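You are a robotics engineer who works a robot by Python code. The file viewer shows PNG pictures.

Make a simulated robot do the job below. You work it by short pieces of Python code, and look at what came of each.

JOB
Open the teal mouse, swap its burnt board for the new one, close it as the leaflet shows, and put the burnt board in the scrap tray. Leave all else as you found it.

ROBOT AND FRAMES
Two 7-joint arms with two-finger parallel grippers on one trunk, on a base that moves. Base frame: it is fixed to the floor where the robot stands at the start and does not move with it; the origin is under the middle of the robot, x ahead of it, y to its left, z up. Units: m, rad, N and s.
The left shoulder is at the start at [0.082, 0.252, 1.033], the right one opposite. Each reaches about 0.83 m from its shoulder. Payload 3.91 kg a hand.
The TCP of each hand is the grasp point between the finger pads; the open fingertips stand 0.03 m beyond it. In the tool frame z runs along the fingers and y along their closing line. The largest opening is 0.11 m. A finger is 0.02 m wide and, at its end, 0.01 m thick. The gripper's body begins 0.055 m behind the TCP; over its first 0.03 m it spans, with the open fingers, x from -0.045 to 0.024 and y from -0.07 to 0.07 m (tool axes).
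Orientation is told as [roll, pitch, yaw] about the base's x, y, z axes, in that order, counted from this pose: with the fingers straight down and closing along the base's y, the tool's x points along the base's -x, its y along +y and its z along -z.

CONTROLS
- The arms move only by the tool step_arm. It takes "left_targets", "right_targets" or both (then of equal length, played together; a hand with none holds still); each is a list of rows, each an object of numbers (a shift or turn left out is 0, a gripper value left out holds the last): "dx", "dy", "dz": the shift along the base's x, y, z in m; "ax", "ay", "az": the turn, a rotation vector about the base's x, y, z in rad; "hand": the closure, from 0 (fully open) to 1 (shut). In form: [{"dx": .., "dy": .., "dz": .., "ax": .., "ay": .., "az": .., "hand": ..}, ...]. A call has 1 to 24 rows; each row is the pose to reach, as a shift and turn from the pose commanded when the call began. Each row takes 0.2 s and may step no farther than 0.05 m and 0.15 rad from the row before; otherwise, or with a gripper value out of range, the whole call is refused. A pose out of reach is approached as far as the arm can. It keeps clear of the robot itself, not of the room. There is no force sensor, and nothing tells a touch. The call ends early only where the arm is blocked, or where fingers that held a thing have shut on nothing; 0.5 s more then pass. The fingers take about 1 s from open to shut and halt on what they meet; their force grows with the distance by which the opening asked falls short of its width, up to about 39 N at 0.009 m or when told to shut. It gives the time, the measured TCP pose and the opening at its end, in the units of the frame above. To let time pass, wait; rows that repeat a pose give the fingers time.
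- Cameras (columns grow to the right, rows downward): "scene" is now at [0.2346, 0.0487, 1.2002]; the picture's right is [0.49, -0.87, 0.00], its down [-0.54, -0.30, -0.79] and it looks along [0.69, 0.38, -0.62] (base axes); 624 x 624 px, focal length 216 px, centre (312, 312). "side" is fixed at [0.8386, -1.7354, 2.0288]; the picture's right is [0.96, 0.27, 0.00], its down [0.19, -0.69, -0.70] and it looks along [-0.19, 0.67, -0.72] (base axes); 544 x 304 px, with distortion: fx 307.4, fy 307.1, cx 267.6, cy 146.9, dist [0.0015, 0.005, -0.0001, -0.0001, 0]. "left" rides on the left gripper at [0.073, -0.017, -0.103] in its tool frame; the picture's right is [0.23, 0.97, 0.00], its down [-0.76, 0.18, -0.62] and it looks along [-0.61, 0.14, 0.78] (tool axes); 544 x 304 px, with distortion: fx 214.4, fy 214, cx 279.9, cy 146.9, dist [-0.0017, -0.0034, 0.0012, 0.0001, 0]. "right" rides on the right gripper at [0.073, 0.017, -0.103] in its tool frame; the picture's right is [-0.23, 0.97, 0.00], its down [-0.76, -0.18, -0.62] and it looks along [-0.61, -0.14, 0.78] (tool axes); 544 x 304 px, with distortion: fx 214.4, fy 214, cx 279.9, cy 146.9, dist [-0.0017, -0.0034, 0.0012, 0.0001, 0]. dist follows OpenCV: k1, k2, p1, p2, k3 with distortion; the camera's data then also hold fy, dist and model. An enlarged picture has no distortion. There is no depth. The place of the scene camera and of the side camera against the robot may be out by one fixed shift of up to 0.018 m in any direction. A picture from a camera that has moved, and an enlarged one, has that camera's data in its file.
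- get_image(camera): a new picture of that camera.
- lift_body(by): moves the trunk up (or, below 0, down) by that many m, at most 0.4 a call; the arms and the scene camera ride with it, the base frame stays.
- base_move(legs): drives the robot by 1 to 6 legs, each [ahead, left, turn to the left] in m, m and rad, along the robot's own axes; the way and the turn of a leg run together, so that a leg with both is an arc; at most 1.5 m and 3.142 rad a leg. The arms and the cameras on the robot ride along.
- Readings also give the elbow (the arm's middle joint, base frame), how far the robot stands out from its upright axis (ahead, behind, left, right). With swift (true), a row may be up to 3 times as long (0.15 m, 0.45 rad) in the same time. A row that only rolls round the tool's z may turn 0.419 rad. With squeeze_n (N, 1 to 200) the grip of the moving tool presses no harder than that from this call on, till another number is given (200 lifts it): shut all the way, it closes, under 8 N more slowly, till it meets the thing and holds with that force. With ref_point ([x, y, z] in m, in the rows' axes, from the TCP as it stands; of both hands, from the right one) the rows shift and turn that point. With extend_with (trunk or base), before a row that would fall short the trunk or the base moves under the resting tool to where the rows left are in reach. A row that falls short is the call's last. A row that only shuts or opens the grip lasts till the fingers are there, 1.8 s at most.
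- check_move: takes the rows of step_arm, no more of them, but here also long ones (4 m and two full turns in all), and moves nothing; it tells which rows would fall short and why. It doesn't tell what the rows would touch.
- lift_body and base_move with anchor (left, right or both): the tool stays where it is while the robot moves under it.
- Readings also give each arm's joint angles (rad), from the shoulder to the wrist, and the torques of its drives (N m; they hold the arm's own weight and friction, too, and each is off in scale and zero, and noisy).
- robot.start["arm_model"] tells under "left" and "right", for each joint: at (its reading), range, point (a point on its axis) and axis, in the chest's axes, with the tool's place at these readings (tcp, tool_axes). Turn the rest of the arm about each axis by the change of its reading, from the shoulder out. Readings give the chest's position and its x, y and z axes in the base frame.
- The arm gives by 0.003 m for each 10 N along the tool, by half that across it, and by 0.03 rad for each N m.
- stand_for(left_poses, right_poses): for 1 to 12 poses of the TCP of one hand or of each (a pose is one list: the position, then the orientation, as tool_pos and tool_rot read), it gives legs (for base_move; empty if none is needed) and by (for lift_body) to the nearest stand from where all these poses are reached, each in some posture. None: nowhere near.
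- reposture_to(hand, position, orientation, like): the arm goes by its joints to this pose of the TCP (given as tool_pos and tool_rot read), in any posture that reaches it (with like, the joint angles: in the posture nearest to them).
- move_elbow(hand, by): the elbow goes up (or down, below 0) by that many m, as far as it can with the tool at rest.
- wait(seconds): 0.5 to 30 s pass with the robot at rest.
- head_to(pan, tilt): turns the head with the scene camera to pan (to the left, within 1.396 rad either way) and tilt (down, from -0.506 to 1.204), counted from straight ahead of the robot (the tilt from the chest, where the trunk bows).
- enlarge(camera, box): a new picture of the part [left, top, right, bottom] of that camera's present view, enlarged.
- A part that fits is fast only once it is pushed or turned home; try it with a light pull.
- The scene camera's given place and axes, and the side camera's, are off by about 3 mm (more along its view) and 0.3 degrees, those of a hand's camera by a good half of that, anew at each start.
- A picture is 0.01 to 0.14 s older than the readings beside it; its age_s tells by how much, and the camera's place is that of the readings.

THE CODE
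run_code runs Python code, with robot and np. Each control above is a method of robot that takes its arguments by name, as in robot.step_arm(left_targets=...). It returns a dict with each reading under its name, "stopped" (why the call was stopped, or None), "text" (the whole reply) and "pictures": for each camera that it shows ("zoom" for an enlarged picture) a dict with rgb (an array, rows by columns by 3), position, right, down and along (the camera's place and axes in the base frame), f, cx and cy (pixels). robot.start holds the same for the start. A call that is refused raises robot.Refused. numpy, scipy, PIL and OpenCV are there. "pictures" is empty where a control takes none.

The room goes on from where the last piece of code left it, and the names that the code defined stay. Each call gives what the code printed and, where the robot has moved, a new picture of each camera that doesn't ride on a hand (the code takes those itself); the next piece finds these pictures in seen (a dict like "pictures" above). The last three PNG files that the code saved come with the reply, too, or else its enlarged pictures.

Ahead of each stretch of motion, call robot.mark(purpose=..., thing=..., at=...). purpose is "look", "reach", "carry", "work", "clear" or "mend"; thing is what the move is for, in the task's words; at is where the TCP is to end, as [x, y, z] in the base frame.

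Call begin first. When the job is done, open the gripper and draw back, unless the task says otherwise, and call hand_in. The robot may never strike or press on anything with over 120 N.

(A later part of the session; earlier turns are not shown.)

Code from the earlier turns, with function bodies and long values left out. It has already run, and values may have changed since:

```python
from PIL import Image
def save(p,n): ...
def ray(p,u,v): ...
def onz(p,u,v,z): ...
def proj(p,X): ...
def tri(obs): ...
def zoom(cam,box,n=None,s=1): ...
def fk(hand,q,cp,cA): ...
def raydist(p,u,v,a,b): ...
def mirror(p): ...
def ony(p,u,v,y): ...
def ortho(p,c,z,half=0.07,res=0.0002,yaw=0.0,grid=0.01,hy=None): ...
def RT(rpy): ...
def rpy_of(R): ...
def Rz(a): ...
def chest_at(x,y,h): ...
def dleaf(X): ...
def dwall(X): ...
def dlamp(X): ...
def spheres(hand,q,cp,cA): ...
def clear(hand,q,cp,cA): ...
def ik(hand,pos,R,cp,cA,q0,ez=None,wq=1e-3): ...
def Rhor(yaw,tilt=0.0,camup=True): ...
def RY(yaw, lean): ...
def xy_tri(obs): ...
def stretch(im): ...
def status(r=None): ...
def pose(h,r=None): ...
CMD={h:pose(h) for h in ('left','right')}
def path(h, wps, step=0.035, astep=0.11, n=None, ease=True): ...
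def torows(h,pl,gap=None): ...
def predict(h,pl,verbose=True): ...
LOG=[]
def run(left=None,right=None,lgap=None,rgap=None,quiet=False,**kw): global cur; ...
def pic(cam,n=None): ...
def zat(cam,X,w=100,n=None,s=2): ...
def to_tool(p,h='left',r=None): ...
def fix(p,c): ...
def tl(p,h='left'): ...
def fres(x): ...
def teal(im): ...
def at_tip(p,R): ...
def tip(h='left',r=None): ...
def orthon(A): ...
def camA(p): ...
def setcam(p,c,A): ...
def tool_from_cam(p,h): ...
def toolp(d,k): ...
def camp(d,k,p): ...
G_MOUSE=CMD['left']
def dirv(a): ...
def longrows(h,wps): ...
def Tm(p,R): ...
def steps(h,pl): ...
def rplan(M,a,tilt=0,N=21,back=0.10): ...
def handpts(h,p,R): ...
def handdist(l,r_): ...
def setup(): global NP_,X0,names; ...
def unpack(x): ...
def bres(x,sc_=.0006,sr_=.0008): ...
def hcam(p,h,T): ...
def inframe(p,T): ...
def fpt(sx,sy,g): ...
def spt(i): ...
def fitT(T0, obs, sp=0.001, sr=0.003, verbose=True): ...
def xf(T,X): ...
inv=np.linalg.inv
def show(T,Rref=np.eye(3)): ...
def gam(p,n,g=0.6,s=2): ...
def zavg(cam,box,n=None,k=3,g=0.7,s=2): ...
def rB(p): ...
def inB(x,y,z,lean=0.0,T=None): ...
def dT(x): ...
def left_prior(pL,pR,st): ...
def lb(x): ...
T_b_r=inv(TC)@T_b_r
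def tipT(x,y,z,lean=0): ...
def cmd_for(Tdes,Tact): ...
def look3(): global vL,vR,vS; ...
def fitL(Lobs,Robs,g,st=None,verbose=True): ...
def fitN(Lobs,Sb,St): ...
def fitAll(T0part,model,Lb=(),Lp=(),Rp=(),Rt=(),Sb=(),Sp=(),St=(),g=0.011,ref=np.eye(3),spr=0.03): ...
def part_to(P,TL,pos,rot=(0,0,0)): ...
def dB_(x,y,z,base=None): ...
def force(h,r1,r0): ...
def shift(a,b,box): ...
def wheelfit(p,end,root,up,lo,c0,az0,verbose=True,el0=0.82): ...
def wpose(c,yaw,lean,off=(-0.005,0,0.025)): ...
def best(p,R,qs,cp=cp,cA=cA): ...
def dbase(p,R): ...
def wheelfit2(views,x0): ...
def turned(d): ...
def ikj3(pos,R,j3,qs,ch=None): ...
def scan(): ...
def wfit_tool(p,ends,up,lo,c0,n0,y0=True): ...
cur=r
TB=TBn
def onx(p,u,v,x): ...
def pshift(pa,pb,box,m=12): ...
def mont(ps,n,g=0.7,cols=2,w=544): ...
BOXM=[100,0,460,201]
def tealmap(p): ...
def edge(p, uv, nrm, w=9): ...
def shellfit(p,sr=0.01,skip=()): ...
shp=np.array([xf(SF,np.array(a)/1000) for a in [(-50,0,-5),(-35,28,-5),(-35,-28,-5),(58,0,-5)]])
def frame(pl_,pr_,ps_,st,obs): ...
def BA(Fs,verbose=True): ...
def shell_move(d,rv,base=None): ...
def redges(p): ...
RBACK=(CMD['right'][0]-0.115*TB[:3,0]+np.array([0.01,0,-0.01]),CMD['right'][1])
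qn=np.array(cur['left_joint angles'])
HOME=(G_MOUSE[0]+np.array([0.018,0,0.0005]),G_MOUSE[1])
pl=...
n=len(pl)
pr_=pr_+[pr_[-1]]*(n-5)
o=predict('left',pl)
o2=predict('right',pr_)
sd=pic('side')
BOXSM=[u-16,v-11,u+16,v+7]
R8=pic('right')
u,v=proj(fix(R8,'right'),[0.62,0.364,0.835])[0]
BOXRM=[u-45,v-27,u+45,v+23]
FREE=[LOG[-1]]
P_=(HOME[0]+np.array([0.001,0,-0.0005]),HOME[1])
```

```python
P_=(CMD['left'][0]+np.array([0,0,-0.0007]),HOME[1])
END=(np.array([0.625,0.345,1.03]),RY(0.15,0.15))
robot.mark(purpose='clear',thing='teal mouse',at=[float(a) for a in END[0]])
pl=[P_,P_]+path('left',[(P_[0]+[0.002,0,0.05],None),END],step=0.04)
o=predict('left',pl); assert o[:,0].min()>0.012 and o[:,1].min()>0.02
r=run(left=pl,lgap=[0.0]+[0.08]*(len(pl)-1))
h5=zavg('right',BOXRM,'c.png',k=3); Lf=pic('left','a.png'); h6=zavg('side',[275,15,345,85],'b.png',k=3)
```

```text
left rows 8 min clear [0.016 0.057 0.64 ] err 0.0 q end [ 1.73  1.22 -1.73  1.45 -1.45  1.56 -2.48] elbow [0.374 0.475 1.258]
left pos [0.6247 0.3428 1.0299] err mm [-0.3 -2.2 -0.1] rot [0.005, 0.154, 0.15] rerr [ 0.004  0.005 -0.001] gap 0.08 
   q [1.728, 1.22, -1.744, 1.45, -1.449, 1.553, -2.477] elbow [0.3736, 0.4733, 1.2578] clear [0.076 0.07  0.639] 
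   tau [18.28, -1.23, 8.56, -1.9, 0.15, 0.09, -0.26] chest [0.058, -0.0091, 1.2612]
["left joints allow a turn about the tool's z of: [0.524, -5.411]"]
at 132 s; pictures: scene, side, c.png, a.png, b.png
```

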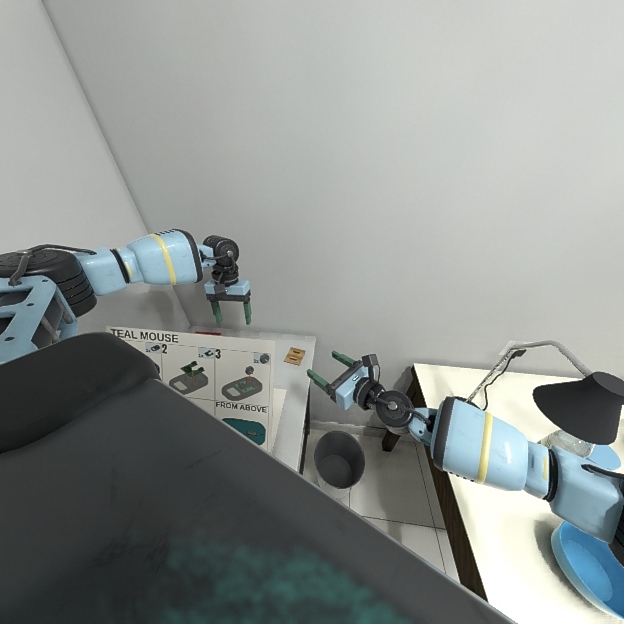

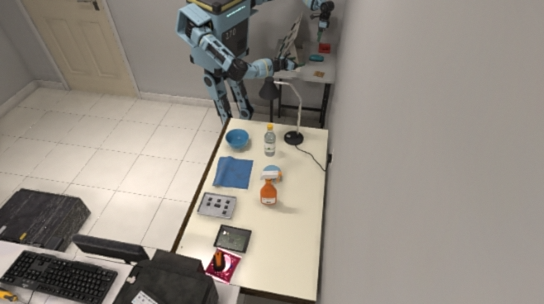

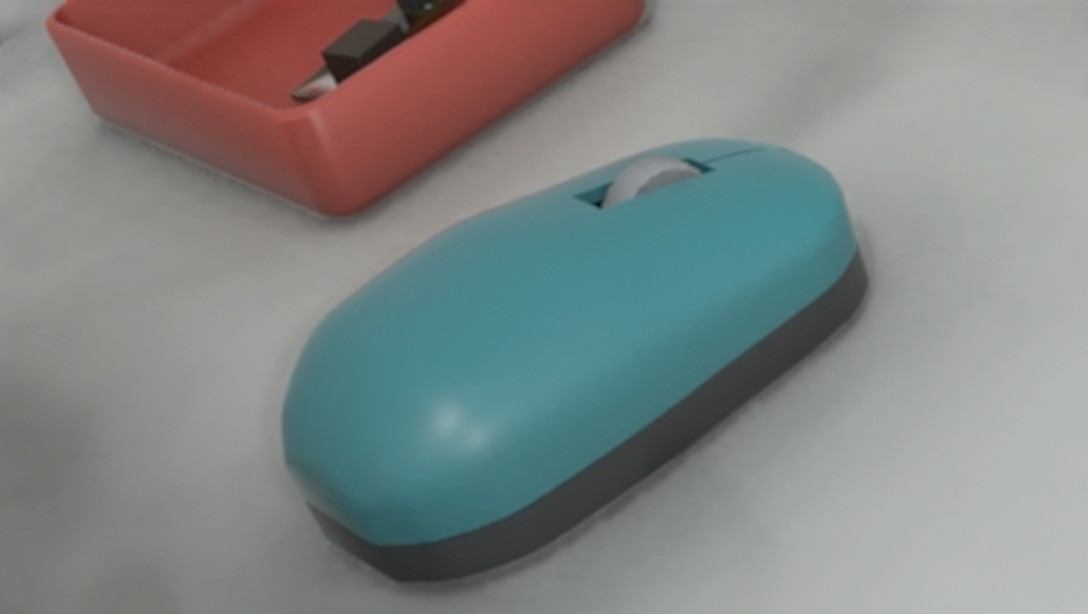

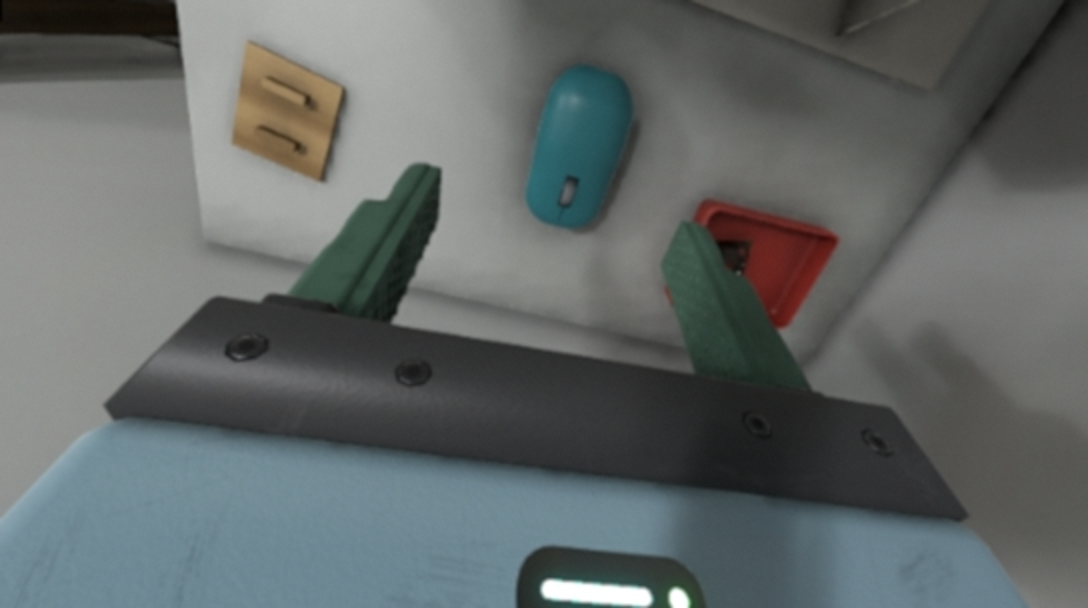

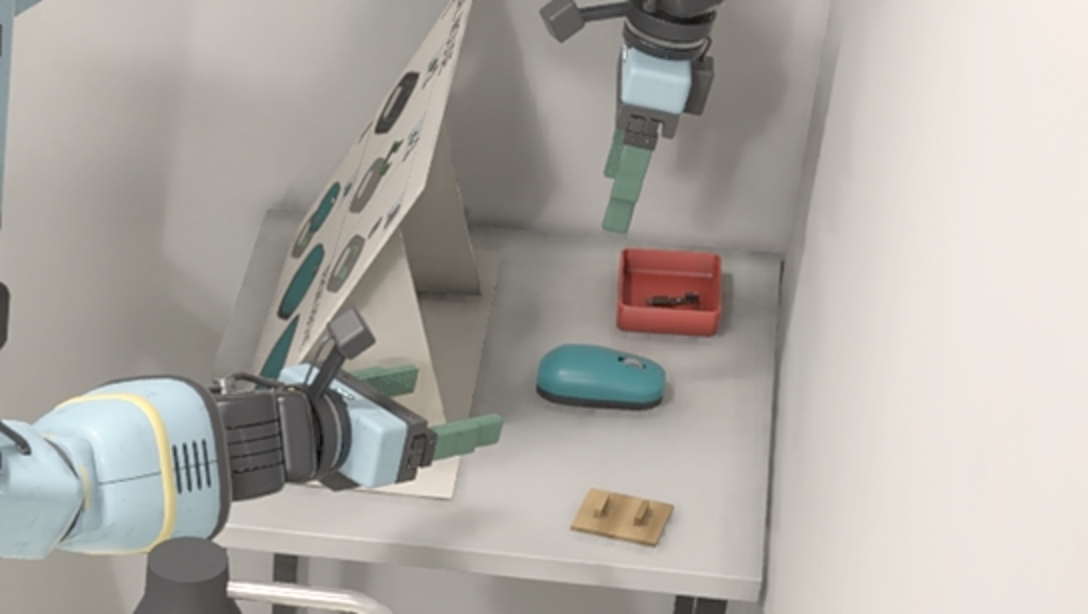

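```python
s0=robot.start['pictures']['side']['rgb']; s1=pic('side')['rgb']
dd=np.clip(np.abs(s0.astype(int)-s1.astype(int))*3,0,255).astype(np.uint8)
im=np.hstack([a[:,160:360] for a in (s0,s1,dd)]); Image.fromarray(im).resize((1500,760),Image.BICUBIC).save('a.png')
t=zavg('left',[230,22,420,128],'b.png',k=2)
```

```text
at 132 s; pictures: a.png, b.png
```

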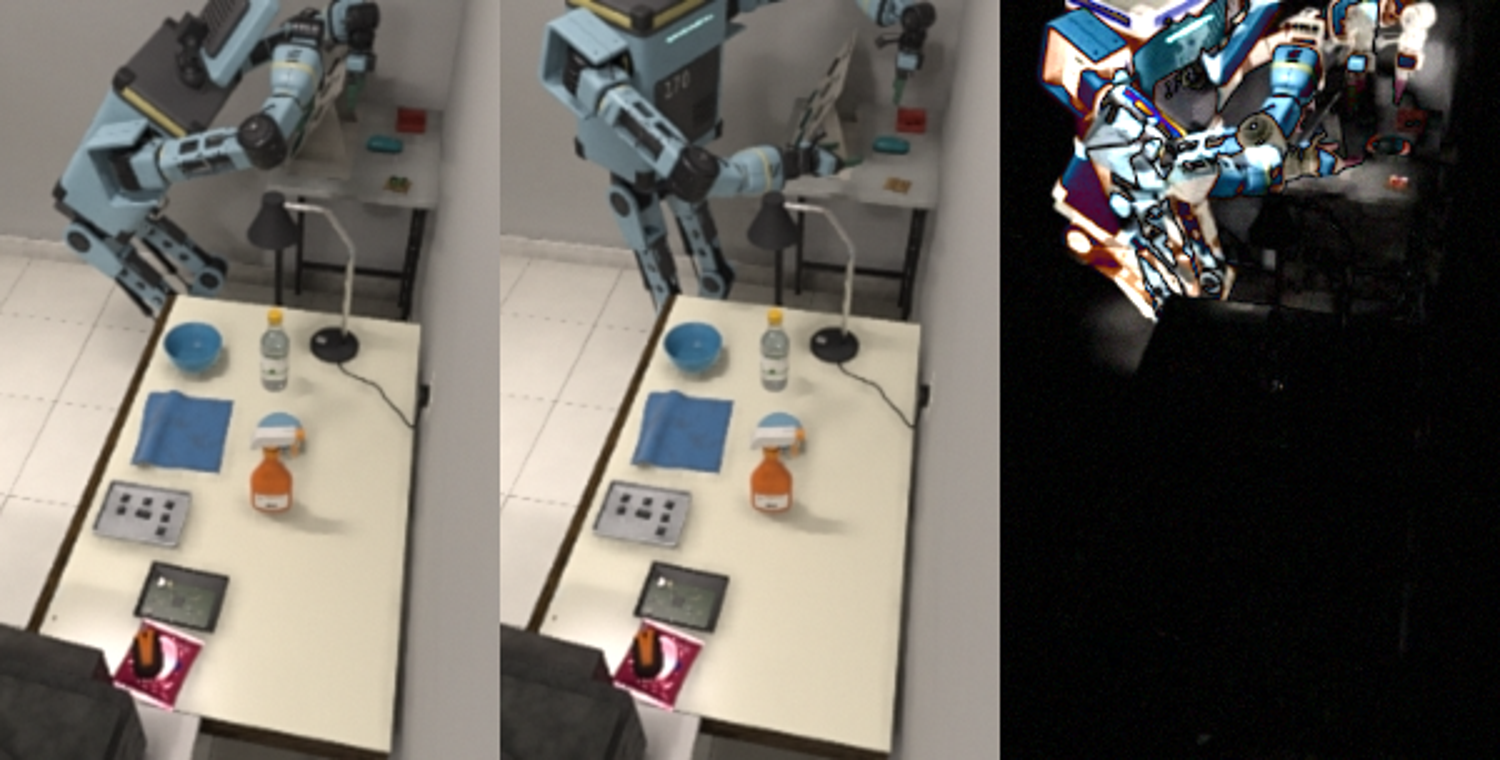

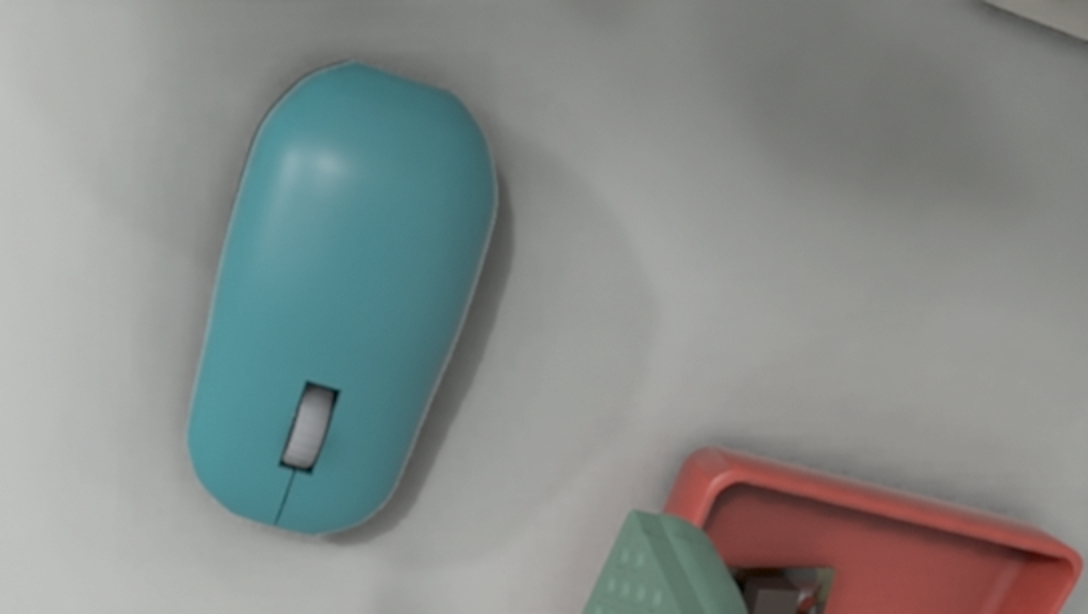

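Request:
hand_in()

```text
Handed in.
```

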